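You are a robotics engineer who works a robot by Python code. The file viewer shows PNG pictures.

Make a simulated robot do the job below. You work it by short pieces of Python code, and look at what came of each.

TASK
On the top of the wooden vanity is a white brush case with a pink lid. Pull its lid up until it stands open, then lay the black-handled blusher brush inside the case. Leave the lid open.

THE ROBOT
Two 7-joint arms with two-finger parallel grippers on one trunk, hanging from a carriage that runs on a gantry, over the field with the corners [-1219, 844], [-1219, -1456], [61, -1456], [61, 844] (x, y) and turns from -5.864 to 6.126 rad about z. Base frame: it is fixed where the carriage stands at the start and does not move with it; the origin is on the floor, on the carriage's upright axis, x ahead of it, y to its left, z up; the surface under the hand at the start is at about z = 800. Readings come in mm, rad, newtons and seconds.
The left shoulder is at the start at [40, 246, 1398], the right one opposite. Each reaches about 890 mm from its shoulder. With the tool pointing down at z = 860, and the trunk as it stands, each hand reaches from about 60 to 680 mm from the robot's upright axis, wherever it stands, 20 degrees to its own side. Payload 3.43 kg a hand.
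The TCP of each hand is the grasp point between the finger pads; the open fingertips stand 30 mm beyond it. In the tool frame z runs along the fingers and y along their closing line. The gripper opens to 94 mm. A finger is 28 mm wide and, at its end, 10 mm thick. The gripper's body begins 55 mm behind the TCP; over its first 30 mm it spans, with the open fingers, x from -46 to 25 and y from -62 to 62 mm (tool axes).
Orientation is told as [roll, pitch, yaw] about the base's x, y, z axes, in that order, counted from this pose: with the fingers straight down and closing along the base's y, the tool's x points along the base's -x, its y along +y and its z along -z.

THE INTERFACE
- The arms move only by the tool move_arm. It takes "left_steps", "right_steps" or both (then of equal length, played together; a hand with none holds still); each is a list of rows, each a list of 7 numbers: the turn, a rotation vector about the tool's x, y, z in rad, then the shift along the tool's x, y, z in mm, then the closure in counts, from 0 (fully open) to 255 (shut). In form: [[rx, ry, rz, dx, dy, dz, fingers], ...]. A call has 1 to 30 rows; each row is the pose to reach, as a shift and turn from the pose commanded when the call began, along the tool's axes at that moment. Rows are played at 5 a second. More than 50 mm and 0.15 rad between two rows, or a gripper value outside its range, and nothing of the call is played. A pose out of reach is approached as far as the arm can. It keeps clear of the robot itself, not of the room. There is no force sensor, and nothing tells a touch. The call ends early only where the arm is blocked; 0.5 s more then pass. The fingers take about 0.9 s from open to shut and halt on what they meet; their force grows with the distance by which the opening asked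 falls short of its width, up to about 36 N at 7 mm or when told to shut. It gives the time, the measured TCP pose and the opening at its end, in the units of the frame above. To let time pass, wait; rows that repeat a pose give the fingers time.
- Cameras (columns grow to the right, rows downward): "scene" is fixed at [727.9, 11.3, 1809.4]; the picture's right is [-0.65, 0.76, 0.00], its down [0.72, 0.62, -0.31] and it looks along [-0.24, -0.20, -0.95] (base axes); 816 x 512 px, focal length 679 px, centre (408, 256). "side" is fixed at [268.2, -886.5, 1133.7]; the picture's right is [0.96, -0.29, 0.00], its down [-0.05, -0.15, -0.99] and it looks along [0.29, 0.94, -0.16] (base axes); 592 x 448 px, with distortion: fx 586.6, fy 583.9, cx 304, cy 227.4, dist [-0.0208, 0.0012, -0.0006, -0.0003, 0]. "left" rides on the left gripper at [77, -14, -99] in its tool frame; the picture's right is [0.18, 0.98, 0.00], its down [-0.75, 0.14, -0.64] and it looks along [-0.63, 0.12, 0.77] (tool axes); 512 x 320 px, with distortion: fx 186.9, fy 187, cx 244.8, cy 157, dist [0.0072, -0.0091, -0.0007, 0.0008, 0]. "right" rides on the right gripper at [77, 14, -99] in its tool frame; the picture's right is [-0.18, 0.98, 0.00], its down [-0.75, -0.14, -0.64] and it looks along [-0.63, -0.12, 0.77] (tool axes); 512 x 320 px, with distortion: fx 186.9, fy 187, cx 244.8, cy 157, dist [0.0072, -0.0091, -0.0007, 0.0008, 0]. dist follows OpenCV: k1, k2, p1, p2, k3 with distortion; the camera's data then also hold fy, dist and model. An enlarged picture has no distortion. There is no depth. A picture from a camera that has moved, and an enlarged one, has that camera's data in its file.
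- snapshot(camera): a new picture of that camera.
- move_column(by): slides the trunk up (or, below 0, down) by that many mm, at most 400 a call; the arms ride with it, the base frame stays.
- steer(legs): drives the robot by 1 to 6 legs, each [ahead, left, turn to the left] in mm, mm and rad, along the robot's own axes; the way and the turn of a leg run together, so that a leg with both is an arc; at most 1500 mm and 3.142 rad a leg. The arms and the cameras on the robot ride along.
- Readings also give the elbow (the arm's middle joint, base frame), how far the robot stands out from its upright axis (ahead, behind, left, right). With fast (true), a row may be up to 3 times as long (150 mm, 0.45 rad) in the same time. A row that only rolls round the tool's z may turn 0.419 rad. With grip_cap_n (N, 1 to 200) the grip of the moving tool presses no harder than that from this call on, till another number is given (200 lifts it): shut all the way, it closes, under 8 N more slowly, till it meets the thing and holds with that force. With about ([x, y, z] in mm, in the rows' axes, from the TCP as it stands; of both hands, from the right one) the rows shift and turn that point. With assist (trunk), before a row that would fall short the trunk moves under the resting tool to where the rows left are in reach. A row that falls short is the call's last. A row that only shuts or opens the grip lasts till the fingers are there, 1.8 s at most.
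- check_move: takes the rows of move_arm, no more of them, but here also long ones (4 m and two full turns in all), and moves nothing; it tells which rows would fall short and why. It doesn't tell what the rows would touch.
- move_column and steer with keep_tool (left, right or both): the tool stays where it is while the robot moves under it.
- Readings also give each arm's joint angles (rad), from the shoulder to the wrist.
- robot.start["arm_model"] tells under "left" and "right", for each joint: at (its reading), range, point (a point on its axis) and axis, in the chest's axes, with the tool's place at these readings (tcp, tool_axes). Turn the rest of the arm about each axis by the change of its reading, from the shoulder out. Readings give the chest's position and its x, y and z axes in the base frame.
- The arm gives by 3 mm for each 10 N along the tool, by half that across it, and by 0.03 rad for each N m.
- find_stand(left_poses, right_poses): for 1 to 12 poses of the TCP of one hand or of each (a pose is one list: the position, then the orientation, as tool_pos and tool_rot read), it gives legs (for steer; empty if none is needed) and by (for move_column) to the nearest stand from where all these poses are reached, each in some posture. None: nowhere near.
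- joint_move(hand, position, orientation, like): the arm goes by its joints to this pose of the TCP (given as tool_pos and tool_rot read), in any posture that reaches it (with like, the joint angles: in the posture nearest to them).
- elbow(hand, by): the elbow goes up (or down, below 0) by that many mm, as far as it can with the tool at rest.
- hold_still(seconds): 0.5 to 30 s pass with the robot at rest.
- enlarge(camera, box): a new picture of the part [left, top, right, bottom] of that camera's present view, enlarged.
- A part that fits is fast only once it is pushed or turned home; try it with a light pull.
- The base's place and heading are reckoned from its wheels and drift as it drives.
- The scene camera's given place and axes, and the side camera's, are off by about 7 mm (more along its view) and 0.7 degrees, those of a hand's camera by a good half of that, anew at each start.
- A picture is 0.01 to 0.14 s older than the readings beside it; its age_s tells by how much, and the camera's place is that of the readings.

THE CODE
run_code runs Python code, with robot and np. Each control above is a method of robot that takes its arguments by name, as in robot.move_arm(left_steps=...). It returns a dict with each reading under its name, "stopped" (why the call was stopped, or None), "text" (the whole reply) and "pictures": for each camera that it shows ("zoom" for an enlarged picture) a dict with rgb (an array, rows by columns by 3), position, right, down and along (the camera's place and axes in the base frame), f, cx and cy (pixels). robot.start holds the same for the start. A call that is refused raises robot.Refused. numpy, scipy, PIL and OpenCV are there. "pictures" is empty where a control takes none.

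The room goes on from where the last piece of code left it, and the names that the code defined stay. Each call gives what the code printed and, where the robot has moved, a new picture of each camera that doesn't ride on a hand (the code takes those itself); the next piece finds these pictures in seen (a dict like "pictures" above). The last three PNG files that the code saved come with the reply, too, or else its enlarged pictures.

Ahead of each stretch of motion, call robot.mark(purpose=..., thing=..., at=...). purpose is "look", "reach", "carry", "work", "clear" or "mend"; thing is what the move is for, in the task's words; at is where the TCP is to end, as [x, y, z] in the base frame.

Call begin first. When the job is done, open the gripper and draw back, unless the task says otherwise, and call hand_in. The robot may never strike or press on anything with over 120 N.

Request:
begin()

```text
The code runs in /workdir/runs/start0.
clock: 0.0
left_tool_pos: [633.1, 119.5, 1115.2]
left_tool_rot: [-0.001, 0.002, 0.0]
left_gripper_width: 94.1
left_joint angles: [0.803, -0.215, 0.035, 1.168, -0.419, -2.011, 0.513]
left_elbow: [298.2, 174.2, 1192.5]
right_tool_pos: [389.2, -321.1, 1139.6]
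right_tool_rot: [0.0, 0.001, 0.001]
right_gripper_width: 94.2
right_joint angles: [-0.665, 2.346, 0.384, 2.208, -0.883, 0.23, 2.698]
right_elbow: [215.0, -478.5, 1573.9]
trunk travel left (down, up): [-711.0, 70.0]
robot x, y, heading: [-1.8, -0.8, 0.0]
stands out: [686.0, 94.0, 314.0, 563.0]
chest position: [-0.1, -0.8, 1398.1]
chest axes: [[1.0, 0.0, 0.0], [0.0, 1.0, 0.0], [0.0, 0.0, 1.0]]
at 0 s; pictures: scene, side
```

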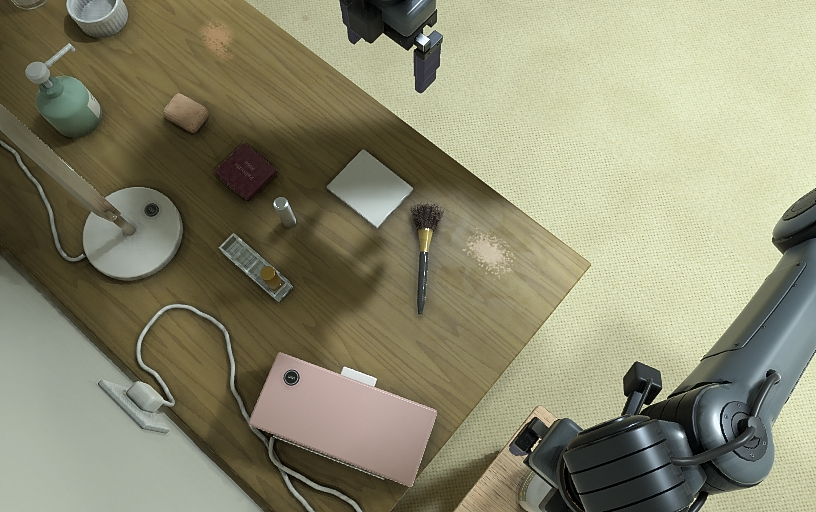

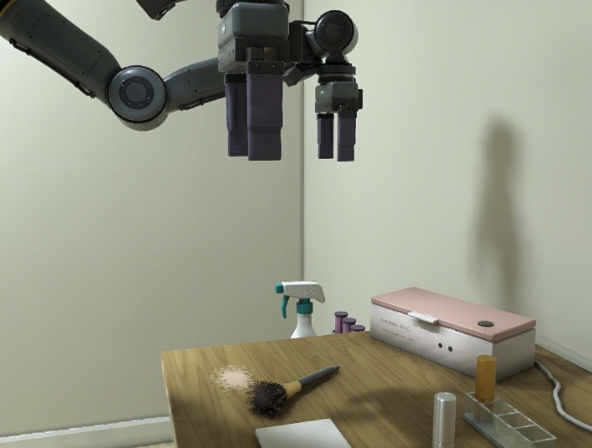

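```python
from PIL import Image
import json
print(robot.start.keys())
for k,v in robot.start['pictures'].items():
    print(k,{a:b for a,b in v.items() if a!='rgb'})
print(robot.start['arm_model'])
def save(p,name,scale=1):
    im=Image.fromarray(np.asarray(p['rgb']).astype(np.uint8))
    if scale!=1: im=im.resize((im.width*scale,im.height*scale),Image.LANCZOS)
    im.save(name)
z1=robot.enlarge(camera='scene',box=[230,330,460,500])['pictures']['zoom']
z2=robot.enlarge(camera='side',box=[355,270,555,400])['pictures']['zoom']
z3=robot.enlarge(camera='scene',box=[340,190,510,325])['pictures']['zoom']
for z in (z1,z2,z3): print({a:b for a,b in z.items() if a!='rgb'}, z['rgb'].shape)
save(z1,'z1.png');save(z2,'z2.png');save(z3,'z3.png')
```

```text
dict_keys(['stopped', 'text', 'clock', 'left_tool_pos', 'left_tool_rot', 'left_gripper_width', 'left_joint angles', 'left_elbow', 'right_tool_pos', 'right_tool_rot', 'right_gripper_width', 'right_joint angles', 'right_elbow', 'trunk travel left (down, up)', 'robot x, y, heading', 'stands out', 'chest position', 'chest axes', 'pictures', 'arm_model'])
scene {'position': array([ 727.9,   11.3, 1809.4]), 'right': array([-0.6526,  0.7577,  0.    ]), 'down': array([ 0.7193,  0.6196, -0.3141]), 'along': array([-0.238 , -0.205 , -0.9494]), 'f': 679.0, 'cx': 408.0, 'cy': 256.0, 'age_s': 0.051}
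right {'position': array([ 311.8, -305.8, 1238.8]), 'right': array([ 1.854e-01,  9.827e-01, -6.000e-04]), 'down': array([ 0.7535, -0.1417,  0.642 ]), 'along': array([ 0.6308, -0.1195, -0.7667]), 'f': 186.9, 'cx': 244.8, 'cy': 157.0, 'fy': 187.0, 'dist': array([ 0.0072, -0.0091, -0.0007,  0.0008,  0.    ]), 'model': 'radial', 'age_s': 0.052}
left {'position': array([ 555. ,  103.3, 1212.8]), 'right': array([-1.839e-01,  9.829e-01,  6.000e-04]), 'down': array([0.7535, 0.1406, 0.6423]), 'along': array([ 0.6313,  0.1185, -0.7664]), 'f': 186.9, 'cx': 244.8, 'cy': 157.0, 'fy': 187.0, 'dist': array([ 0.0072, -0.0091, -0.0007,  0.0008,  0.    ]), 'model': 'radial', 'age_s': 0.035}
side {'position': array([ 268.2, -886.5, 1133.7]), 'right': array([ 0.956 , -0.2934,  0.    ]), 'down': array([-0.0467, -0.152 , -0.9873]), 'along': array([ 0.2897,  0.9438, -0.159 ]), 'f': 586.6, 'cx': 304.0, 'cy': 227.4, 'fy': 583.9, 'dist': array([-0.0208,  0.0012, -0.0006, -0.0003,  0.    ]), 'model': 'radial', 'age_s': 0.034}
{'left': {'at': [0.80215, -0.21398, 0.03491, 1.16728, -0.41923, -2.0101, 0.51382], 'range': [[-1.15192, 2.96706], [-0.40143, 2.56563], [-2.56563, 2.56563], [0.03491, 2.51327], [-1.46608, 1.46608], [-2.00713, 2.00713], [-3.00197, 3.00197]], 'point': [[40.0, 173.2, 0.0], [40.0, 246.2, 0.0], [111.4, 224.6, -69.0], [299.9, 175.3, -207.8], [571.8, 154.0, -126.0], [633.3, 119.2, -92.7], [633.4, 119.2, -147.7]], 'axis': [[0.0, -1.0, 0.0], [0.6952, 0.0, 0.7188], [-0.7024, 0.2124, 0.6794], [-0.1283, -0.9766, 0.1727], [-0.3711, 0.2088, 0.9048], [-0.4916, -0.8708, -0.0007], [-0.0009, -0.0004, 1.0]], 'slides': [False, False, False, False, False, False, False], 'tcp': [633.5, 119.3, -282.7], 'tool_axes': [[-1.0, 0.0002, -0.0009], [0.0002, 1.0, 0.0004], [0.0009, 0.0004, -1.0]]}, 'right': {'at':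 [-0.66514, 2.34607, 0.38432, 2.20749, -0.88314, 0.22986, 2.69776], 'range': [[-1.15192, 2.96706], [-0.40143, 2.56563], [-2.56563, 2.56563], [0.03491, 2.51327], [-1.46608, 1.46608], [-2.00713, 2.00713], [-3.00197, 3.00197]], 'point': [[40.0, -173.2, 0.0], [40.0, -246.2, 0.0], [83.9, -318.8, 56.0], [214.3, -480.0, 175.3], [372.8, -313.1, 7.5], [388.8, -320.8, -68.6], [388.8, -320.8, -123.6]], 'axis': [[0.0, -1.0, 0.0], [-0.7868, 0.0, 0.6172], [0.432, -0.7142, 0.5507], [0.1137, 0.6489, 0.7524], [0.8793, -0.4183, 0.2279], [0.4296, 0.903, 0.0], [0.0, 0.0, -1.0]], 'slides': [False, False, False, False, False, False, False], 'tcp': [388.8, -320.8, -258.6], 'tool_axes': [[-1.0, 0.0003, 0.0], [0.0003, 1.0, 0.0], [0.0, 0.0, -1.0]]}}
{'position': array([ 727.9,   11.3, 1809.4]), 'right': array([-0.6526,  0.7577,  0.    ]), 'down': array([ 0.7193,  0.6196, -0.3141]), 'along': array([-0.238 , -0.205 , -0.9494]), 'f': 2045.1, 'cx': 597.7, 'cy': -222.9, 'age_s': 0.051} (512, 816, 3)
{'position': array([ 268.2, -886.5, 1133.7]), 'right': array([ 0.956 , -0.2934,  0.    ]), 'down': array([-0.0467, -0.152 , -0.9873]), 'along': array([ 0.2897,  0.9438, -0.159 ]), 'f': 1722.9, 'cx': -150.0, 'cy': -94.1, 'age_s': 0.034} (450, 592, 3)
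{'position': array([ 727.9,   11.3, 1809.4]), 'right': array([-0.6526,  0.7577,  0.    ]), 'down': array([ 0.7193,  0.6196, -0.3141]), 'along': array([-0.238 , -0.205 , -0.9494]), 'f': 2575.3, 'cx': 343.5, 'cy': 250.3, 'age_s': 0.051} (512, 816, 3)
at 0 s; pictures: z1.png, z2.png, z3.png
```

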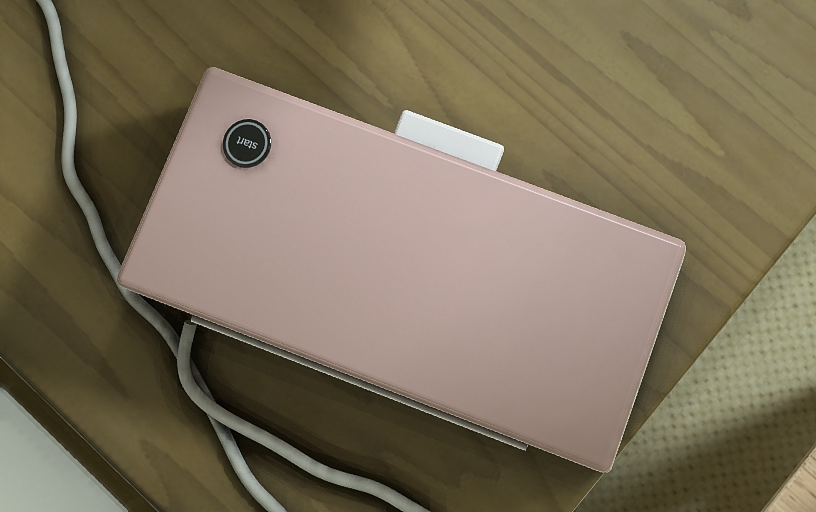

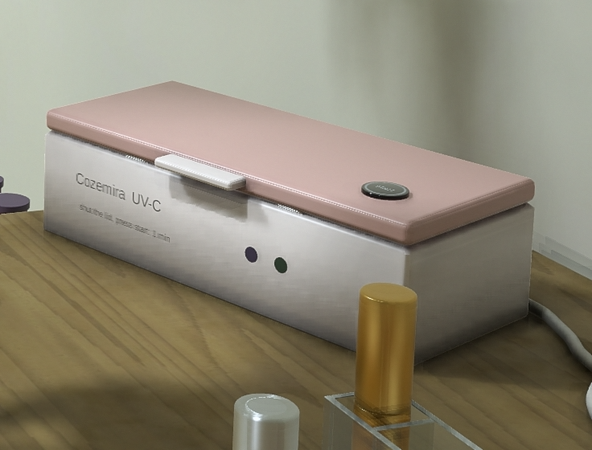

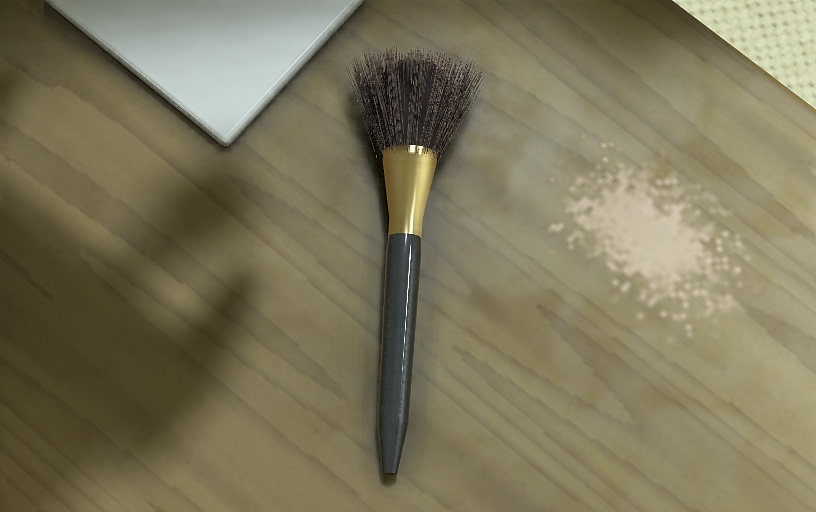

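```python
import cv2
from scipy.spatial.transform import Rotation as Rot
np.set_printoptions(precision=2,suppress=True,linewidth=150)
L0=robot.snapshot(camera='left')['pictures']['left']; R0=robot.snapshot(camera='right')['pictures']['right']
save(L0,'l0.png',2);save(R0,'r0.png',2)
def ray(p,uv):
    f=p['f'];fy=p.get('fy',f)
    if 'dist' in p:
        K=np.array([[f,0,p['cx']],[0,fy,p['cy']],[0,0,1.]])
        n=cv2.undistortPoints(np.array([[uv]],float),K,np.array(p['dist'],float))[0,0]
    else: n=[(uv[0]-p['cx'])/f,(uv[1]-p['cy'])/fy]
    d=np.array(p['along'])+n[0]*np.array(p['right'])+n[1]*np.array(p['down'])
    return np.array(p['position'],float),d/np.linalg.norm(d)
def onz(p,uv,z):
    o,d=ray(p,uv);return o+d*(z-o[2])/d[2]
def tri(*obs):
    A=np.zeros((3,3));b=np.zeros(3);rs=[]
    for p,uv in obs:
        o,d=ray(p,uv);M=np.eye(3)-np.outer(d,d);A+=M;b+=M@o;rs.append((o,M))
    X=np.linalg.solve(A,b)
    return X,np.array([np.linalg.norm(M@(X-o)) for o,M in rs])
def proj(p,X):
    X=np.atleast_2d(X)-np.array(p['position'])
    x=X@p['right']/(X@p['along']);y=X@p['down']/(X@p['along'])
    if 'dist' in p:
        k1,k2,p1,p2,k3=p['dist'];r2=x*x+y*y;g=1+k1*r2+k2*r2*r2+k3*r2**3
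        x,y=x*g+2*p1*x*y+p2*(r2+2*x*x),y*g+p1*(r2+2*y*y)+2*p2*x*y
    return np.c_[p['f']*x+p['cx'],p.get('fy',p['f'])*y+p['cy']]
for n,a,b in [('front near',(210,68),(410,226)),('front far',(686,241),(48,113)),('back near',(118,284),(535,181)),('back far',(610,471),(172,81)),('btn',(246,143),(385,188)),('tab near',(403,110),(227,183)),('tab far',(504,146),(155,159))]:
    print(n,tri((z1,a),(z2,b)))
S0=robot.start['pictures']['scene'];D0=robot.start['pictures']['side']
print('corner',tri((S0,(591,265)),(D0,(162,351))))
print('brush tip',tri((z3,(389,473)),(D0,(338,368))))
```

```text
front near (array([ 723.53, -241.07,  865.03]), array([8.46, 8.46]))
front far (array([640.68, -21.71, 866.27]), array([8.75, 8.75]))
back near (array([ 820.41, -204.48,  864.94]), array([8.22, 8.22]))
back far (array([737.43,  15.98, 866.99]), array([8.63, 8.63]))
btn (array([ 737.04, -202.81,  869.52]), array([7.68, 7.68]))
tab near (array([ 678.42, -158.66,  864.24]), array([6.95, 6.95]))
tab far (array([ 661.46, -112.61,  864.49]), array([8.07, 8.07]))
corner (array([306.08,  17.88, 797.63]), array([6.76, 6.76]))
brush tip (array([ 541.88, -134.35,  800.47]), array([8.05, 8.05]))
at 0 s; pictures: l0.png, r0.png
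```

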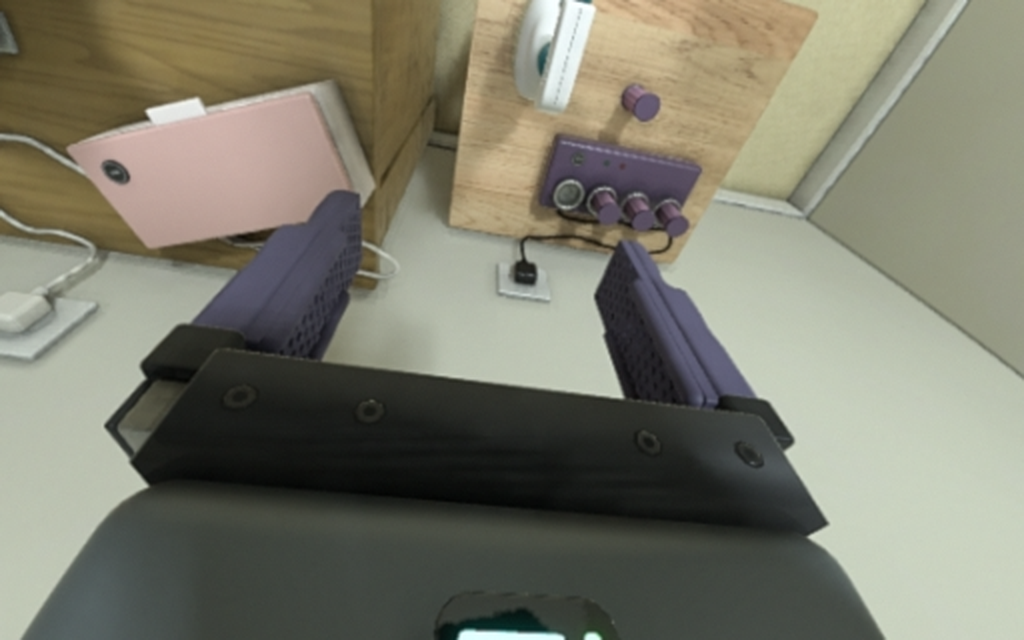

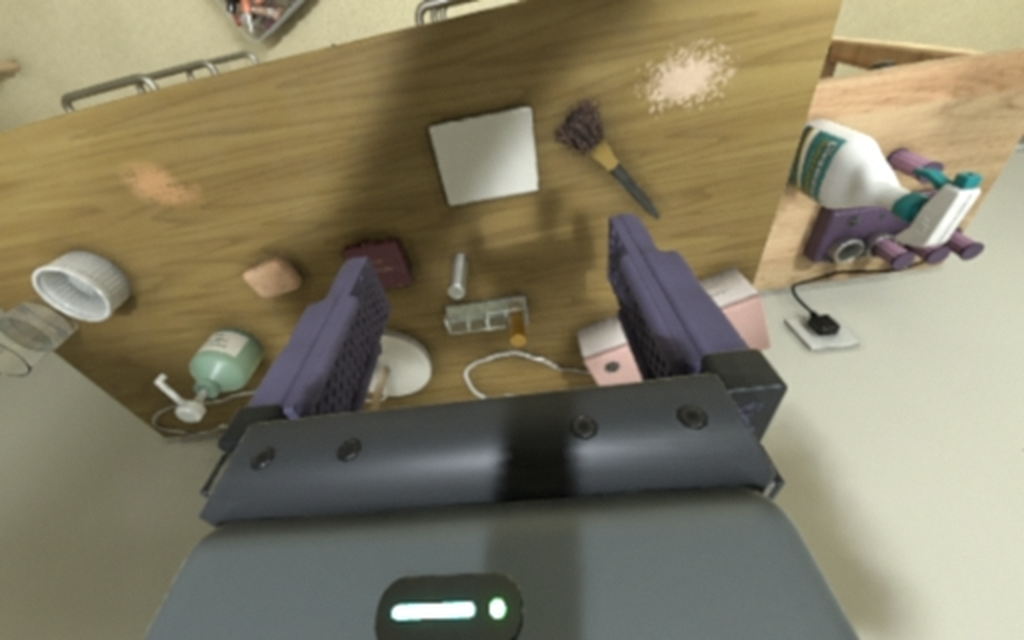

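```python
def zoom(cam,box,name=None):
    p=robot.enlarge(camera=cam,box=box)['pictures']['zoom']
    if name: save(p,name)
    return p
zl=zoom('left',[20,25,200,140],'a.png')
zr=zoom('right',[200,10,400,200],'b.png')
zs=zoom('side',[205,50,375,180],'c.png')
for z in (zl,zr,zs): print({a:b for a,b in z.items() if a!='rgb'}, z['rgb'].shape)
```

```text
{'position': array([ 555. ,  103.3, 1212.8]), 'right': array([-0.18,  0.98,  0.  ]), 'down': array([0.75, 0.14, 0.64]), 'along': array([ 0.63,  0.12, -0.77]), 'f': 506.9, 'cx': 629.6, 'cy': 365.9, 'age_s': 0.035} (320, 512, 3)
{'position': array([ 311.8, -305.8, 1238.8]), 'right': array([ 0.19,  0.98, -0.  ]), 'down': array([ 0.75, -0.14,  0.64]), 'along': array([ 0.63, -0.12, -0.77]), 'f': 314.2, 'cx': 162.8, 'cy': 247.6, 'age_s': 0.052} (320, 512, 3)
{'position': array([ 268.2, -886.5, 1133.7]), 'right': array([ 0.96, -0.29,  0.  ]), 'down': array([-0.05, -0.15, -0.99]), 'along': array([ 0.29,  0.94, -0.16]), 'f': 2017.6, 'cx': 344.1, 'cy': 614.1, 'age_s': 0.034} (450, 592, 3)
at 0 s; pictures: a.png, b.png, c.png
```

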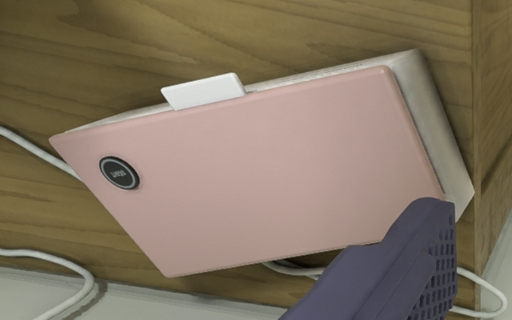

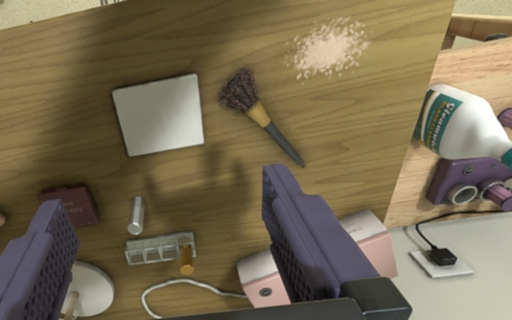

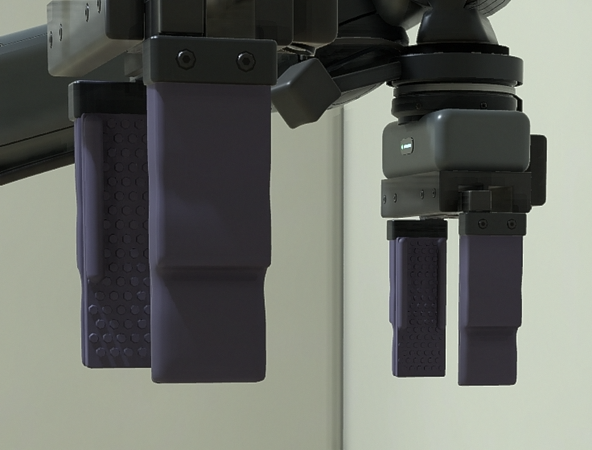

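```python
za=zoom('scene',[330,0,490,100],'a.png')
zb=zoom('scene',[480,390,620,500],'b.png')
zc=zoom('side',[150,330,370,448],'c.png')
def tips(pos,rot=None,w=94):
    out=[]
    for sy in (-1,1):
        for yy in (w/2,w/2+10):
            for sx in (-14,14):
                out.append([pos[0]+sx,pos[1]+sy*yy,pos[2]-30])
    return np.array(out)
tr=tips(robot.start['right_tool_pos']);tl=tips(robot.start['left_tool_pos'])
print(np.c_[tr,proj(zs,tr),proj(za,tr)]);print(np.c_[tl,proj(zs,tl),proj(zb,tl)])
```

```text
[[ 375.2  -368.1  1109.6   152.36  383.12  157.6   178.11]
 [ 403.2  -368.1  1109.6   256.76  381.68   78.43  254.06]
 [ 375.2  -378.1  1109.6   160.35  384.84  126.52  154.99]
 [ 403.2  -378.1  1109.6   266.51  383.35   47.29  230.56]
 [ 375.2  -274.1  1109.6    89.32  369.52  457.56  401.16]
 [ 403.2  -274.1  1109.6   179.62  368.46  378.98  480.79]
 [ 375.2  -264.1  1109.6    83.67  368.3   490.32  425.52]
 [ 403.2  -264.1  1109.6   172.7   367.28  411.81  505.56]]
[[ 619.1    72.5  1085.2   451.67  386.84  276.36  220.11]
 [ 647.1    72.5  1085.2   503.64  386.06  198.25  319.89]
 [ 619.1    62.5  1085.2   458.58  387.75  240.75  189.79]
 [ 647.1    62.5  1085.2   510.96  386.96  162.53  288.99]
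 [ 619.1   166.5  1085.2   392.58  378.98  621.56  514.01]
 [ 647.1   166.5  1085.2   440.83  378.32  544.64  619.55]
 [ 619.1   176.5  1085.2   386.85  378.22  659.44  546.26]
 [ 647.1   176.5  1085.2   434.73  377.57  582.65  652.44]]
at 0 s; pictures: a.png, b.png, c.png
```

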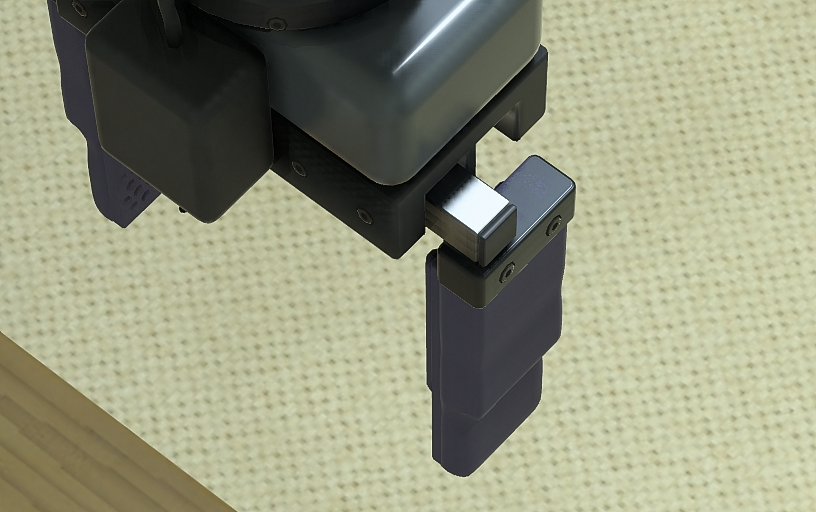

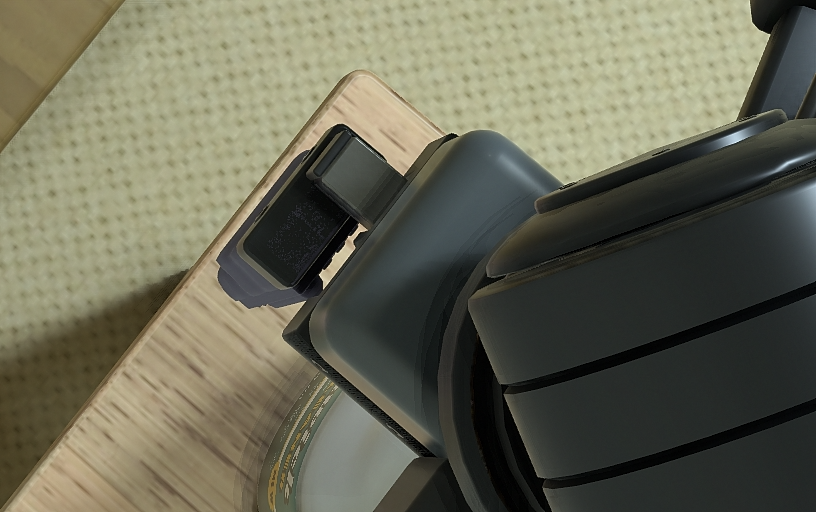

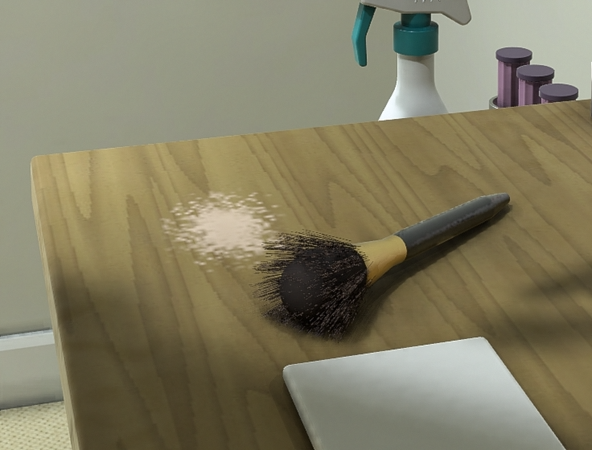

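```python
from scipy.optimize import least_squares
def fix(p,c):
    # c: 6 correction numbers in the camera's own axes (shift mm, turn rad)
    B=np.array([p['right'],p['down'],p['along']],float).T
    U,_,Vt=np.linalg.svd(B);B=U@Vt
    q=dict(p);q['position']=np.array(p['position'])+B@c[:3]
    B2=B@Rot.from_rotvec(c[3:]).as_matrix()
    q['right'],q['down'],q['along']=B2.T
    return q
CAM=['scene','side','left','right']
known=[('scene',za,(464,478),(403.2,-264.1,1109.6)),('scene',za,(542,402),(375.2,-264.1,1109.6)),('scene',za,(433,459),(403.2,-274.1,1109.6)),('scene',za,(124,228),(403.2,-368.1,1109.6)),
 ('scene',zb,(250,309),(647.1,72.5,1085.2)),('scene',zb,(217,282),(647.1,62.5,1085.2)),
 ('side',zs,(151,382),(375.2,-368.1,1109.6)),('side',zs,(266,381),(403.2,-378.1,1109.6)),('side',zs,(83,367),(375.2,-264.1,1109.6)),
 ('side',zs,(458,385),(619.1,72.5,1085.2)),('side',zs,(517,385),(647.1,62.5,1085.2)),('side',zs,(392,376),(619.1,176.5,1085.2)),('side',zs,(446,376),(647.1,166.5,1085.2))]
pts={
'fn':[('scene',z1,(210,67)),('side',z2,(409,227)),('left',zl,(49,138)),('right',zr,(241,283))],
'ff':[('scene',z1,(687,242)),('side',z2,(47,113)),('left',zl,(385,67))],
'bn':[('scene',z1,(117,284)),('side',z2,(535,181)),('left',zl,(166,278))],
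'bf':[('scene',z1,(610,472)),('side',z2,(172,81))],
'btn':[('scene',z1,(246,143)),('side',z2,(385,188)),('left',zl,(118,173)),('right',zr,(265,292))],
'tn':[('scene',z1,(403,110)),('side',z2,(227,183)),('left',zl,(161,89))],
'tf':[('scene',z1,(504,146)),('side',z2,(155,159)),('left',zl,(235,73))],
'corner':[('scene',S0,(591,265)),('side',zc,(31,156))],
'tip':[('scene',z3,(389,473)),('side',zc,(507,199)),('right',zr,(303,165))],
'ferr':[('scene',z3,(404,235)),('side',zc,(401,248)),('right',zr,(267,125))],
'm1':[('scene',z3,(227,144)),('side',zc,(484,337)),('right',zr,(204,143))],
'm2':[('scene',S0,(412.5,189)),('side',zc,(283,367)),('right',zr,(197,73))],
'm3':[('scene',S0,(363,150)),('right',zr,(112,90))],
'm4':[('scene',S0,(327.5,188)),('right',zr,(129,155))],
'powder':[('scene',z3,(648,236)),('side',zc,(226,229)),('right',zr,(328,48))],
'basefar':[('side',z2,(44,230)),('left',zl,(418,48))],
}
def bundle(pts,known,verbose=True,extra=None):
    names=list(pts)
    X0=np.array([tri(*[(p,uv) for c,p,uv in pts[n]])[0] for n in names])
    def res(x):
        C=dict(zip(CAM,x[:24].reshape(4,6)));X=x[24:].reshape(-1,3);r=[]
        for c in CAM:
            s=1 if c in('scene','side') else .6
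            r+=list(C[c][:3]/(np.array([4.5,4.5,7])*s))+list(C[c][3:]/(0.008*s))
        for c,p,uv,P in known:
            q=fix(p,C[c]);d=np.linalg.norm(np.array(P)-q['position'])
            r+=list((proj(q,P)[0]-uv)/p['f']*d/1.5)
        for n,P in zip(names,X):
            for c,p,uv in pts[n]:
                q=fix(p,C[c]);d=np.linalg.norm(P-q['position'])
                r+=list((proj(q,P)[0]-uv)/p['f']*d/(1.2 if n not in('powder','ferr') else 3))
        D=dict(zip(names,X))
        zz=np.array([D[k][2] for k in('fn','ff','bn','bf')]);r+=list((zz-zz.mean())/0.7)
        zz=np.array([D[k][2] for k in('corner','powder','basefar')]);r+=list((zz-zz.mean())/1.5)
        if extra: r+=list(extra(D))
        return np.array(r)
    s=least_squares(res,np.r_[np.zeros(24),X0.ravel()],loss='soft_l1',x_scale=np.r_[np.tile([1,1,1,.002,.002,.002],4),np.ones(X0.size)])
    C=dict(zip(CAM,s.x[:24].reshape(4,6)));D=dict(zip(names,s.x[24:].reshape(-1,3)))
    if verbose:
        print('cost',s.cost)
        for c in CAM: print(c,C[c][:3],np.degrees(C[c][3:]))
        for n in names: print(n,D[n],tri(*[(fix(p,C[c]),uv) for c,p,uv in pts[n]])[1])
        print([np.round(proj(fix(p,C[c]),P)[0]-uv,1).tolist() for c,p,uv,P in known])
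    return C,D
C,D=bundle(pts,known)
```

```text
cost 19.95652268989413
scene [-7.88  2.1   5.82] [-0.12 -0.26  0.03]
side [ 1.13 -1.37  9.99] [-0.07 -0.19  0.04]
left [0.8  3.25 4.12] [-0.03  0.28 -0.17]
right [ 0.23 -2.71 -3.69] [ 0.03  0.2  -0.25]
fn [ 725.92 -242.55  867.  ] [0.88 2.79 1.68 4.79]
ff [643.55 -25.51 867.55] [0.7  0.71 0.17]
bn [ 822.49 -206.4   867.96] [0.68 0.51 0.8 ]
bf [739.99  12.36 867.75] [0.43 0.43]
btn [ 739.77 -204.36  872.  ] [0.43 0.39 0.35 0.34]
tn [ 681.66 -161.07  866.39] [1.01 1.04 0.04]
tf [ 664.53 -115.24  865.7 ] [0.37 0.5  0.67]
corner [311.8   10.77 799.04] [0.74 0.74]
tip [ 546.61 -137.77  803.73] [0.45 0.74 0.46]
ferr [ 471.63 -195.42  813.17] [2.37 1.98 2.42]
m1 [ 485.05 -278.9   805.42] [0.71 0.62 1.  ]
m2 [ 396.88 -279.25  805.12] [1.23 0.72 0.81]
m3 [ 397.17 -387.55  802.95] [0.08 0.08]
m4 [ 484.98 -386.6   803.16] [1.03 1.03]
powder [ 399.94 -122.05  799.5 ] [0.43 0.35 0.67]
basefar [643.4  -27.21 800.09] [0.23 0.23]
[[-2.1, 4.8], [-1.3, 0.1], [-4.3, -1.1], [1.0, 2.2], [3.2, 2.5], [0.0, -1.6], [-0.3, -0.4], [1.0, 0.7], [-0.8, -0.5], [-1.1, -0.4], [-0.2, -0.3], [-0.4, -0.1], [0.1, -0.0]]
at 0 s; pictures: none, as the robot has not moved
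```

```python
F=lambda c,p: fix(p,C[c])
t1=zoom('side',[385,295,465,345],'a.png')
t2=zoom('side',[480,305,560,385],'b.png')
t3=zoom('scene',[235,400,371,485],'c.png')
Sc=F('scene',S0);Sd=F('side',D0);Lc=F('left',L0);Rc=F('right',R0)
print('back edge of vanity',onz(Sc,(0,250),800),onz(Sc,(268,511),800), onz(Lc,(373/2,289/2),800))
print('wall socket',tri((Sc,(166,431)),(Lc,(97/2,305/2))))
print('spray head',tri((Sd,(277,289)),(Rc,(975/2,178/2))))
print('gold lipstick top',tri((Sd,(486,357)),(Sc,(268,272))))
print('silver lipstick top',tri((Sd,(445,396)),(Sc,(281,203))))
ang=np.radians(20.85);U=np.array([np.cos(ang),np.sin(ang),0]);V=np.array([-np.sin(ang),np.cos(ang),0]);Z=np.array([0,0,1.])
O=np.mean([D[k] for k in('fn','ff','bn','bf')],0);O[2]=0
loc=lambda P:(np.array(P)-O)@np.array([U,V,Z]).T
for k in D: print(k,loc(D[k]))
```

```text
back edge of vanity [ 895.36 -703.53  800.  ] [ 894.65 -117.37  800.  ] [885.12   7.2  800.  ]
wall socket (array([ 898.43, -277.36,  885.27]), array([0.36, 0.36]))
spray head (array([543.65, 191.96, 834.04]), array([2.04, 2.04]))
gold lipstick top (array([ 654.25, -331.13,  880.04]), array([0.08, 0.08]))
silver lipstick top (array([ 565.  , -393.93,  873.52]), array([0.28, 0.28]))
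fn [ -51.82 -116.19  867.  ]
ff [-51.55 115.95 867.55]
bn [  51.3  -116.78  867.96]
bf [ 52.06 117.02 867.75]
btn [-25.28 -85.43 872.  ]
tn [-64.18 -24.3  866.39]
tf [-63.87  24.62 865.7 ]
corner [-348.65  267.93  799.04]
tip [-182.1    45.54  803.73]
ferr [-272.68   18.36  813.17]
m1 [-289.85  -64.43  805.42]
m2 [-372.37  -33.38  805.12]
m3 [-410.65 -134.68  802.95]
m4 [-328.25 -165.06  803.16]
powder [-313.56  112.44  799.5 ]
basefar [-52.29 114.42 800.09]
at 0 s; pictures: a.png, b.png, c.png
```

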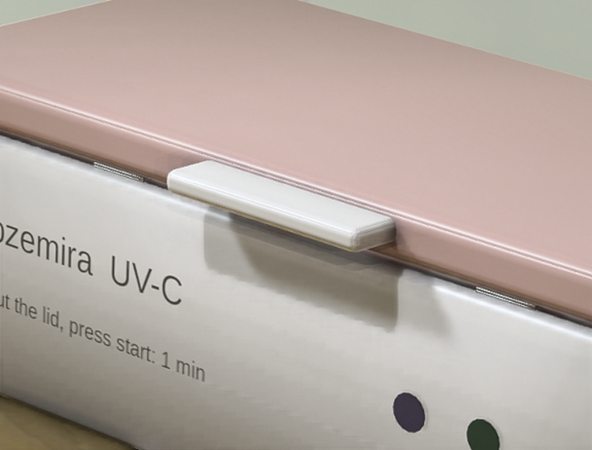

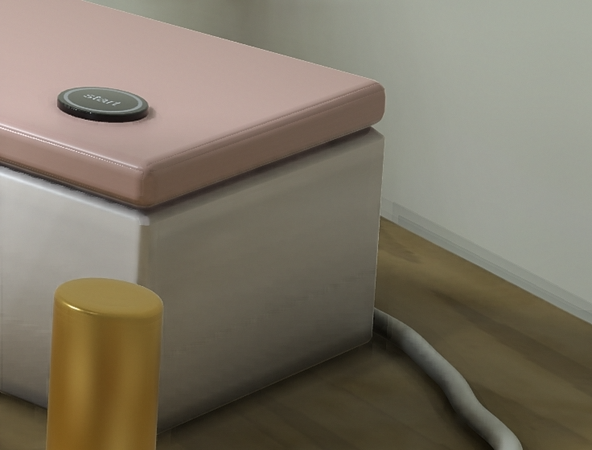

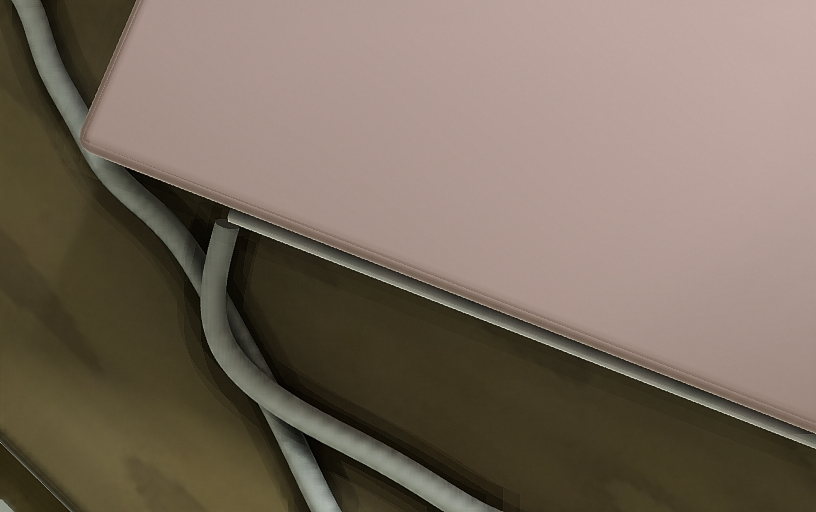

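```python
def onplane(p,uv,n,val):
    o,d=ray(p,uv);return loc(o+d*(val-(o-O)@n)/(d@n))
for n,uv in [('tab outer top',(352,230)),('tab outer bottom',(354,252)),('tab root top',(396,217)),('tab root bot',(396,241))]:
    print(n,onplane(F('side',t1),uv,V,-24.5))
for n,uv in [('lid fr top',(143,165)),('lid fr bot',(143,208)),('lid bk top',(384,83)),('lid bk bot',(384,121)),('body bk top',(384,134)),('body bk bot',(372,341)),('body fr top',(145,214))]:
    print(n,onplane(F('side',t2),uv,V,-117))
for uv in [(228,221),(815,447)]: print('hinge outer edge',loc(onz(F('scene',t3),uv,858)))
print(loc(onz(F('scene',z1),(526,450),858)))
AM=robot.start['arm_model']
def fk(hand,q,chest,Rc_=np.eye(3)):
    m=AM[hand];R=np.eye(3);t=np.zeros(3);ps=[]
    for i in range(7):
        a=np.array(m['axis'][i]);a=a/np.linalg.norm(a);p=np.array(m['point'][i])
        ps.append(R@p+t)
        Ri=Rot.from_rotvec(a*(q[i]-m['at'][i])).as_matrix()
        t=R@(p-Ri@p)+t;R=R@Ri
    P=R@np.array(m['tcp'])+t;T=R@np.array(m['tool_axes']).T
    return chest+Rc_@P,Rc_@T,chest+np.array(ps)@Rc_.T
R_DOWN=np.diag([-1.,1,-1])
def rpy2R(r): return Rot.from_euler('xyz',r).as_matrix()@R_DOWN
def R2rpy(R): return Rot.from_matrix(R@R_DOWN.T).as_euler('xyz')
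def W(u,v,z): return O+u*U+v*V+z*Z
def Rcase(alpha,side):
    # fingers point toward the case (+u) and alpha degrees below level; camera on side*V
    a=np.radians(alpha);z=U*np.cos(a)-Z*np.sin(a);x=side*V;return np.array([x,np.cross(z,x),z]).T
def Ryaw(deg): return rpy2R([0,0,np.radians(deg)])
def ik(hand,P,R,q0,chest,Rc_=np.eye(3),w=0.02):
    rg=np.array(AM[hand]['range'])
    def r(q):
        p,T,_=fk(hand,q,chest,Rc_)
        return np.r_[(p-P)/100,Rot.from_matrix(T@R.T).as_rotvec(),w*(q-q0)]
    q0=np.clip(q0,rg[:,0]+1e-3,rg[:,1]-1e-3)
    s=least_squares(r,q0,bounds=(rg[:,0],rg[:,1]))
    return s.x,np.linalg.norm(s.fun[:3])*100,np.linalg.norm(s.fun[3:6])
for side in(-1,1):
    ps=[np.r_[W(-100,0,880),R2rpy(Rcase(35,side))],np.r_[W(-80,0,950),R2rpy(Rcase(45,side))],np.r_[W(50,0,1000),R2rpy(Rcase(70,side))],np.r_[500,-173,832,0,0,np.radians(37.5)],np.r_[W(-10,0,845),R2rpy(Rcase(80,side))]]
    ps=[p.tolist() for p in ps]
    for h in('right','left'):
        r=robot.find_stand(**{h+'_poses':ps});print(side,h,r['text'])
```

```text
tab outer top [-64.94 -24.5  867.18]
tab outer bottom [-64.11 -24.5  862.58]
tab root top [-51.88 -24.5  867.16]
tab root bot [-51.61 -24.5  862.23]
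lid fr top [ -54.35 -117.    870.01]
lid fr bot [ -53.43 -117.    859.16]
lid bk top [  49.12 -117.    869.18]
lid bk bot [  50.29 -117.    858.81]
body bk top [  50.7  -117.    855.25]
body bk bot [  51.41 -117.    799.1 ]
body fr top [ -52.49 -117.    857.46]
hinge outer edge [ 55.68 -80.7  858.  ]
hinge outer edge [ 55.84  60.63 858.  ]
[ 55.79  79.54 858.  ]
-1 right legs: [[57.7, 75.0, 0.0], [0.0, 0.0, 0.262]]
by: -200.0
-1 left legs: [[57.7, -150.0, 0.0], [0.0, 0.0, -0.524]]
by: -100.0
1 right legs: [[57.7, 75.0, 0.0], [0.0, 0.0, 0.262]]
by: -200.0
1 left legs: [[57.7, -150.0, 0.0], [0.0, 0.0, -0.524]]
by: -100.0
at 0 s; pictures: scene, side
```

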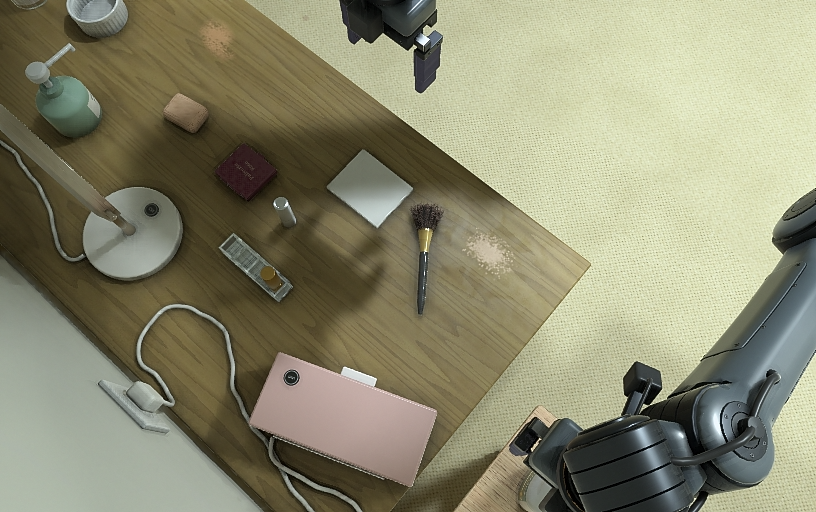

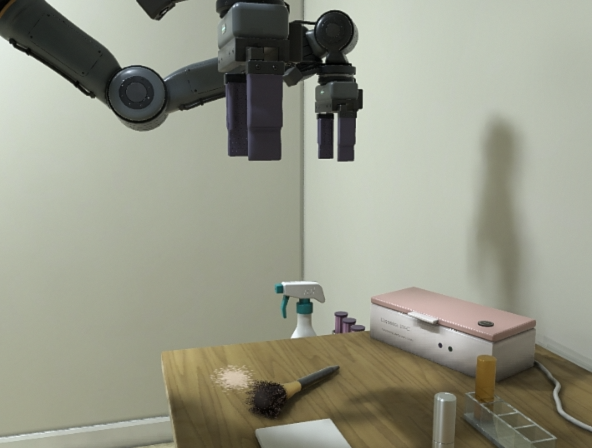

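```python
from scipy.spatial.transform import Slerp
HU,HZ=53.,857.5
def lidpose(theta,alpha,gap,a_t=108.5,drop=0.,v=0.):
    th=np.radians(theta);al=np.radians(alpha);rho=al-th
    ea=np.array([-np.cos(th),np.sin(th)]);eb=np.array([np.sin(th),np.cos(th)])
    f=np.array([np.cos(al),-np.sin(al)]);n=np.array([np.sin(al),np.cos(al)])
    b=4.8-max(0,(117.5-a_t)*np.tan(rho))-drop
    p=np.array([HU,HZ])+a_t*ea+b*eb+gap/2*n-30*f
    return W(p[0],v,p[1]),Rcase(alpha,-1)
def interp(A,B,n):
    s=Slerp([0,1],Rot.from_matrix([A[1],B[1]]))
    return [(A[0]+(B[0]-A[0])*t,s(t).as_matrix()) for t in np.linspace(0,1,n+1)[1:]]
def sim(stand,dz,verbose=False,a0=25,a1=80):
    x,y,h=stand;Rb=Rot.from_euler('z',h).as_matrix();chest=np.array([x,y,1398+dz])
    q=np.array(robot.start['right_joint angles']);p,T,_=fk('right',q,chest,Rb)
    pre=lidpose(0,a0,24,drop=4);pre=(pre[0]-U*30,pre[1])
    path=interp((p,T),pre,16);tags=['go']*16
    for th in np.linspace(0,105,14): path.append(lidpose(th,a0+(a1-a0)*th/105,20));tags.append('lid')
    up=(path[-1][0]+Z*40,path[-1][1]);br=(np.array([485,-185,900.]),Ryaw(37.5));g=(np.array([485,-185,832.]),Ryaw(37.5))
    ov=(W(-10,0,950),Rcase(80,-1));pl=(W(-5,0,840),Rcase(80,-1))
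    for t,A,B,n in[('up',path[-1],up,2),('tobr',up,br,10),('g',br,g,2),('l',g,br,2),('ov',br,ov,10),('pl',ov,pl,3)]:
        path+=interp(A,B,n);tags+=[t]*n
    rg=np.array(AM['right']['range']);mm=[];err=0;ez=1e9
    for (P,R),t in zip(path,tags):
        q,e,er=ik('right',P,R,q,chest,Rb,w=0.01);m=np.minimum(q-rg[:,0],rg[:,1]-q);mm.append(m);err=max(err,e+100*er)
        el=fk('right',q,chest,Rb)[2][3];ez=min(ez,el[2])
        if verbose: print(t,q,round(e,1),el)
    return np.min(mm,0),round(err,1),round(ez)
for st,dz in[((0,0,0),-200),((57,0,0),-200),((57,0,.26),-200),((57,0,.26),-150),((57,75,.26),-200),((57,0,.35),-150),((57,0,.35),-100),((0,0,.4),-200)]:
    print(st,dz,sim(st,dz))
sim((57,0,.3),-170,True)
```

```text
(0, 0, 0) -200 (array([0.  , 0.  , 1.63, 0.3 , 0.5 , 1.23, 0.35]), np.float64(199.7), 1291)
(57, 0, 0) -200 (array([0.  , 0.  , 1.56, 0.26, 0.41, 1.09, 0.34]), np.float64(154.7), 1290)
(57, 0, 0.26) -200 (array([0.  , 0.  , 1.52, 0.21, 0.2 , 0.98, 0.35]), np.float64(43.9), 1263)
(57, 0, 0.26) -150 (array([0.  , 0.  , 1.7 , 0.24, 0.39, 0.95, 0.35]), np.float64(78.9), 1317)
(57, 75, 0.26) -200 (array([0.  , 0.  , 1.53, 0.19, 0.12, 1.1 , 0.37]), np.float64(21.2), 1231)
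(57, 0, 0.35) -150 (array([0.  , 0.  , 1.68, 0.22, 0.32, 0.92, 0.35]), np.float64(46.9), 1298)
(57, 0, 0.35) -100 (array([0.  , 0.  , 1.87, 0.25, 0.53, 0.97, 0.35]), np.float64(90.5), 1360)
(0, 0, 0.4) -200 (array([0.  , 0.  , 1.6 , 0.25, 0.16, 1.04, 0.36]), np.float64(31.6), 1242)
go [-0.69  2.38  0.39  2.23 -0.87  0.14  2.65] 0.0 [ 409.38 -383.81 1406.2 ]
go [-0.71  2.42  0.39  2.24 -0.86  0.04  2.6 ] 0.0 [ 415.24 -372.68 1407.84]
go [-0.73  2.45  0.38  2.26 -0.84 -0.06  2.55] 0.0 [ 421.2  -361.91 1408.17]
go [-0.76  2.48  0.38  2.27 -0.83 -0.17  2.49] 0.0 [ 427.3  -351.61 1407.1 ]
go [-0.79  2.51  0.37  2.28 -0.81 -0.28  2.43] 0.0 [ 433.56 -341.97 1404.56]
go [-0.82  2.53  0.36  2.29 -0.79 -0.39  2.37] 0.0 [ 439.89 -333.26 1400.51]
go [-0.85  2.55  0.35  2.29 -0.76 -0.5   2.29] 0.0 [ 446.17 -325.86 1394.97]
go [-0.89  2.56  0.33  2.29 -0.72 -0.62  2.2 ] 0.0 [ 452.16 -320.22 1388.11]
go [-0.92  2.57  0.31  2.29 -0.66 -0.74  2.08] 0.0 [ 457.54 -318.67 1379.14]
go [-0.95  2.57  0.27  2.28 -0.56 -0.85  1.93] 0.0 [ 461.9  -318.28 1370.73]
go [-0.98  2.57  0.21  2.27 -0.39 -0.94  1.72] 0.0 [ 465.35 -318.76 1363.06]
go [-1.01  2.57  0.13  2.25 -0.12 -1.02  1.43] 0.0 [ 468.81 -319.87 1354.32]
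go [-1.06  2.57  0.04  2.21  0.24 -1.06  1.07] 0.0 [ 474.21 -320.65 1339.94]
go [-1.14  2.57 -0.02  2.17  0.6  -1.06  0.71] 0.0 [ 481.65 -320.13 1317.53]
go [-1.15  2.57 -0.04  2.13  0.66 -0.98  0.59] 2.3 [ 482.33 -320.44 1314.79]
go [-1.15  2.57 -0.06  2.09  0.68 -0.9   0.5 ] 5.1 [ 482.2  -320.93 1314.7 ]
lid [-1.15  2.57  0.    2.03  0.57 -0.87  0.58] 5.0 [ 482.66 -319.1  1315.07]
lid [-1.14  2.56 -0.01  2.04  0.63 -0.88  0.54] 0.0 [ 481.14 -320.22 1319.22]
lid [-1.02  2.56  0.01  2.07  0.39 -0.8   0.71] 0.0 [ 469.25 -323.31 1350.54]
lid [-0.93  2.57  0.05  2.07  0.18 -0.69  0.84] 0.0 [ 457.9  -325.46 1373.92]
lid [-0.86  2.57  0.1   2.06  0.01 -0.57  0.94] 0.0 [ 448.77 -326.93 1389.88]
lid [-0.83  2.57  0.16  2.01 -0.12 -0.43  1.  ] 0.0 [ 442.89 -327.21 1399.5 ]
lid [-0.81  2.57  0.22  1.95 -0.23 -0.29  1.03] 0.0 [ 440.81 -326.13 1403.43]
lid [-0.83  2.57  0.29  1.87 -0.33 -0.15  1.04] 0.0 [ 442.66 -323.64 1401.98]
lid [-0.86  2.57  0.38  1.77 -0.44 -0.02  1.02] 0.0 [ 448.23 -319.73 1395.18]
lid [-0.92  2.57  0.48  1.65 -0.55  0.1   0.98] 0.0 [ 457.25 -314.32 1382.34]
lid [-1.02  2.57  0.63  1.5  -0.7   0.2   0.89] 0.0 [ 469.52 -307.18 1361.49]
lid [-1.15  2.57  0.84  1.32 -0.9   0.25  0.74] 0.4 [ 483.9  -298.43 1329.63]
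lid [-1.15  2.57  0.8   1.29 -0.81  0.29  0.74] 6.0 [ 484.04 -299.04 1328.74]
lid [-1.15  2.57  0.76  1.27 -0.71  0.32  0.76] 12.6 [ 484.19 -299.8  1327.7 ]
up [-1.15  2.57  0.83  1.24 -0.81  0.33  0.71] 10.8 [ 483.94 -298.59 1329.39]
up [-1.15  2.57  0.9   1.21 -0.9   0.33  0.67] 9.5 [ 483.64 -297.5  1331.13]
tobr [-1.15  2.57  0.91  1.26 -1.01  0.33  0.8 ] 5.1 [ 483.57 -297.3  1331.46]
tobr [-1.15  2.57  0.91  1.32 -1.1   0.33  0.95] 1.5 [ 483.56 -297.27 1331.52]
tobr [-1.15  2.52  0.93  1.44 -1.15  0.29  1.12] 0.0 [ 480.45 -312.41 1329.03]
tobr [-1.15  2.44  0.95  1.58 -1.17  0.22  1.3 ] 0.0 [ 474.08 -336.71 1324.08]
tobr [-1.15  2.37  0.96  1.71 -1.18  0.17  1.48] 0.0 [ 467.19 -358.19 1317.82]
tobr [-1.15  2.31  0.95  1.84 -1.19  0.12  1.66] 0.0 [ 459.73 -376.99 1311.99]
tobr [-1.15  2.25  0.93  1.95 -1.18  0.08  1.84] 0.0 [ 451.89 -393.92 1305.98]
tobr [-1.15  2.2   0.91  2.06 -1.18  0.03  2.01] 0.0 [ 443.73 -409.35 1299.76]
tobr [-1.15  2.15  0.87  2.15 -1.16 -0.01  2.17] 0.0 [ 435.25 -423.55 1293.34]
tobr [-1.15  2.1   0.82  2.24 -1.14 -0.07  2.33] 0.0 [ 426.46 -436.72 1286.67]
g [-1.15  2.18  0.68  2.2  -0.99 -0.11  2.32] 0.0 [ 440.2  -417.35 1291.59]
g [-1.15  2.31  0.51  2.15 -0.79 -0.13  2.33] 0.0 [ 458.47 -385.07 1300.4 ]
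l [-1.05  2.28  0.51  2.21 -0.86 -0.08  2.35] 0.0 [ 446.16 -395.93 1320.8 ]
l [-0.94  2.25  0.52  2.26 -0.92 -0.01  2.38] 0.0 [ 432.42 -406.26 1339.34]
ov [-0.94  2.3   0.53  2.2  -0.91  0.02  2.24] 0.0 [ 437.69 -394.21 1345.66]
ov [-0.94  2.34  0.54  2.13 -0.9   0.05  2.1 ] 0.0 [ 442.45 -382.26 1351.26]
ov [-0.94  2.38  0.54  2.07 -0.88  0.08  1.95] 0.0 [ 446.83 -370.3  1356.16]
ov [-0.95  2.42  0.54  2.   -0.85  0.12  1.81] 0.0 [ 450.93 -358.24 1360.36]
ov [-0.95  2.46  0.53  1.93 -0.83  0.15  1.67] 0.0 [ 454.83 -346.01 1363.81]
ov [-0.96  2.5   0.53  1.85 -0.8   0.19  1.52] 0.0 [ 458.62 -333.52 1366.45]
ov [-0.97  2.54  0.52  1.78 -0.77  0.23  1.38] 0.0 [ 462.35 -320.67 1368.17]
ov [-0.99  2.57  0.52  1.69 -0.75  0.27  1.23] 0.0 [ 466.64 -310.47 1365.79]
ov [-1.04  2.57  0.58  1.6  -0.79  0.29  1.05] 0.0 [ 472.53 -307.21 1354.44]
ov [-1.1   2.57  0.66  1.49 -0.84  0.31  0.85] 0.0 [ 478.98 -303.46 1340.39]
pl [-1.15  2.57  0.62  1.49 -0.73  0.26  0.87] 1.7 [ 484.5  -302.6  1324.46]
pl [-1.15  2.57  0.49  1.55 -0.49  0.19  0.93] 9.3 [ 484.55 -305.79 1321.59]
pl [-1.15  2.57  0.36  1.6  -0.29  0.1   0.96] 26.3 [ 484.37 -308.92 1319.37]
at 0 s; pictures: none, as the robot has not moved
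```

```python
for st,dz in[((57,75,.4),-200),((57,100,.45),-220),((57,150,.3),-220),((57,150,.45),-200),((57,0,.55),-220),((57,50,.55),-200),((57,100,.55),-200),((57,100,.55),-250),((57,150,.55),-200),((57,100,.7),-200),((57,200,.4),-220)]:
    print(st,dz,sim(st,dz))
```

```text
(57, 75, 0.4) -200 (array([0.  , 0.  , 2.04, 0.14, 0.  , 1.08, 0.37]), np.float64(0.0), 1200)
(57, 100, 0.45) -220 (array([0.24, 0.  , 1.84, 0.1 , 0.49, 1.13, 0.37]), np.float64(0.0), 1248)
(57, 150, 0.3) -220 (array([0.01, 0.  , 1.57, 0.17, 0.  , 1.23, 0.38]), np.float64(0.1), 1161)
(57, 150, 0.45) -200 (array([0.23, 0.  , 1.7 , 0.12, 0.49, 1.19, 0.38]), np.float64(0.0), 1261)
(57, 0, 0.55) -220 (array([0.08, 0.  , 2.07, 0.02, 0.14, 0.93, 0.36]), np.float64(0.1), 1241)
(57, 50, 0.55) -200 (array([0.24, 0.  , 1.94, 0.05, 0.33, 1.01, 0.36]), np.float64(0.1), 1244)
(57, 100, 0.55) -200 (array([0.3 , 0.  , 1.66, 0.08, 0.36, 1.1 , 0.37]), np.float64(0.0), 1258)
(57, 100, 0.55) -250 (array([0.48, 0.  , 1.39, 0.03, 0.47, 1.15, 0.37]), np.float64(0.0), 1258)
(57, 150, 0.55) -200 (array([0.34, 0.  , 1.41, 0.07, 0.35, 1.18, 0.38]), np.float64(0.0), 1270)
(57, 100, 0.7) -200 (array([0.46, 0.  , 1.23, 0.01, 0.14, 1.08, 0.37]), np.float64(0.1), 1259)
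(57, 200, 0.4) -220 (array([0.27, 0.  , 1.56, 0.13, 0.57, 1.16, 0.39]), np.float64(0.0), 1260)
at 0 s; pictures: none, as the robot has not moved
```

```python
def rows_from(P0,R0,poses):
    out=[]
    for P,R,g in poses:
        out.append(list(map(float,np.r_[Rot.from_matrix(R0.T@R).as_rotvec(),R0.T@(P-P0),g])))
    return out
def keyposes(a0=25,a1=82):
    pre=lidpose(0,a0,24,drop=4);pre=(pre[0]-U*30,pre[1])
    path=[pre]
    for th in np.linspace(0,108,10): path.append(lidpose(th,a0+(a1-a0)*th/108,20))
    path+=[(path[-1][0]+Z*35,path[-1][1]),(np.array([485,-185,900.]),Ryaw(37.5)),(np.array([485,-185,832.]),Ryaw(37.5)),(np.array([485,-185,900.]),Ryaw(37.5)),(W(-10,0,950),Rcase(80,-1)),(W(-5,0,835),Rcase(80,-1)),(W(-40,0,1000),Rcase(80,-1))]
    return path
P0=np.array(robot.start['right_tool_pos']);R0_=rpy2R(robot.start['right_tool_rot'])
for st,dz in[((57,75,.26),-200),((57,75,.4),-200),((57,100,.45),-220),((57,50,.5),-220),((57,0,.55),-220),((57,150,.45),-200),((57,0,.35),-200),((57,0,0),-200)]:
    Rb=Rot.from_euler('z',st[2]).as_matrix();t=np.array([st[0],st[1],dz])
    ps=[(Rb.T@(P-t),Rb.T@R,190) for P,R in keyposes()]
    r=robot.check_move(right_steps=rows_from(P0,R0_,ps));print(st,dz,r['text'][:700])
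```

```text
(57, 75, 0.26) -200 right hand would fall short: row 11, 12, 13, 17 (row 11: joint 1, 2 at its end (1 is at the shoulder); short by 30.0 mm and 0.122 rad; another posture of the arm reaches the last pose; with assist the robot looks for a place from which the rows are in reach)
(57, 75, 0.4) -200 every row is in reach
(57, 100, 0.45) -220 every row is in reach
(57, 50, 0.5) -220 every row is in reach
(57, 0, 0.55) -220 every row is in reach
(57, 150, 0.45) -200 every row is in reach
(57, 0, 0.35) -200 right hand would fall short: row 1, 11, 12, 13, 17 (row 1: joint 1, 2 at its end (1 is at the shoulder); short by 4.0 mm and 0.052 rad; another posture of the arm reaches the last pose; with assist the robot looks for a place from which the rows are in reach)
(57, 0, 0) -200 right hand would fall short: row 1, 2, 3, 4, 5, 6, 7, 8, 9, 10, 11, 12, 13, 14, 15, 16, 17, 18 (row 1: joint 1, 2 at its end (1 is at the shoulder); short by 55.0 mm and 0.454 rad; another posture of the arm reaches the last pose; with assist the robot looks for a place from which the rows are in reach)
at 0 s; pictures: scene, side
```

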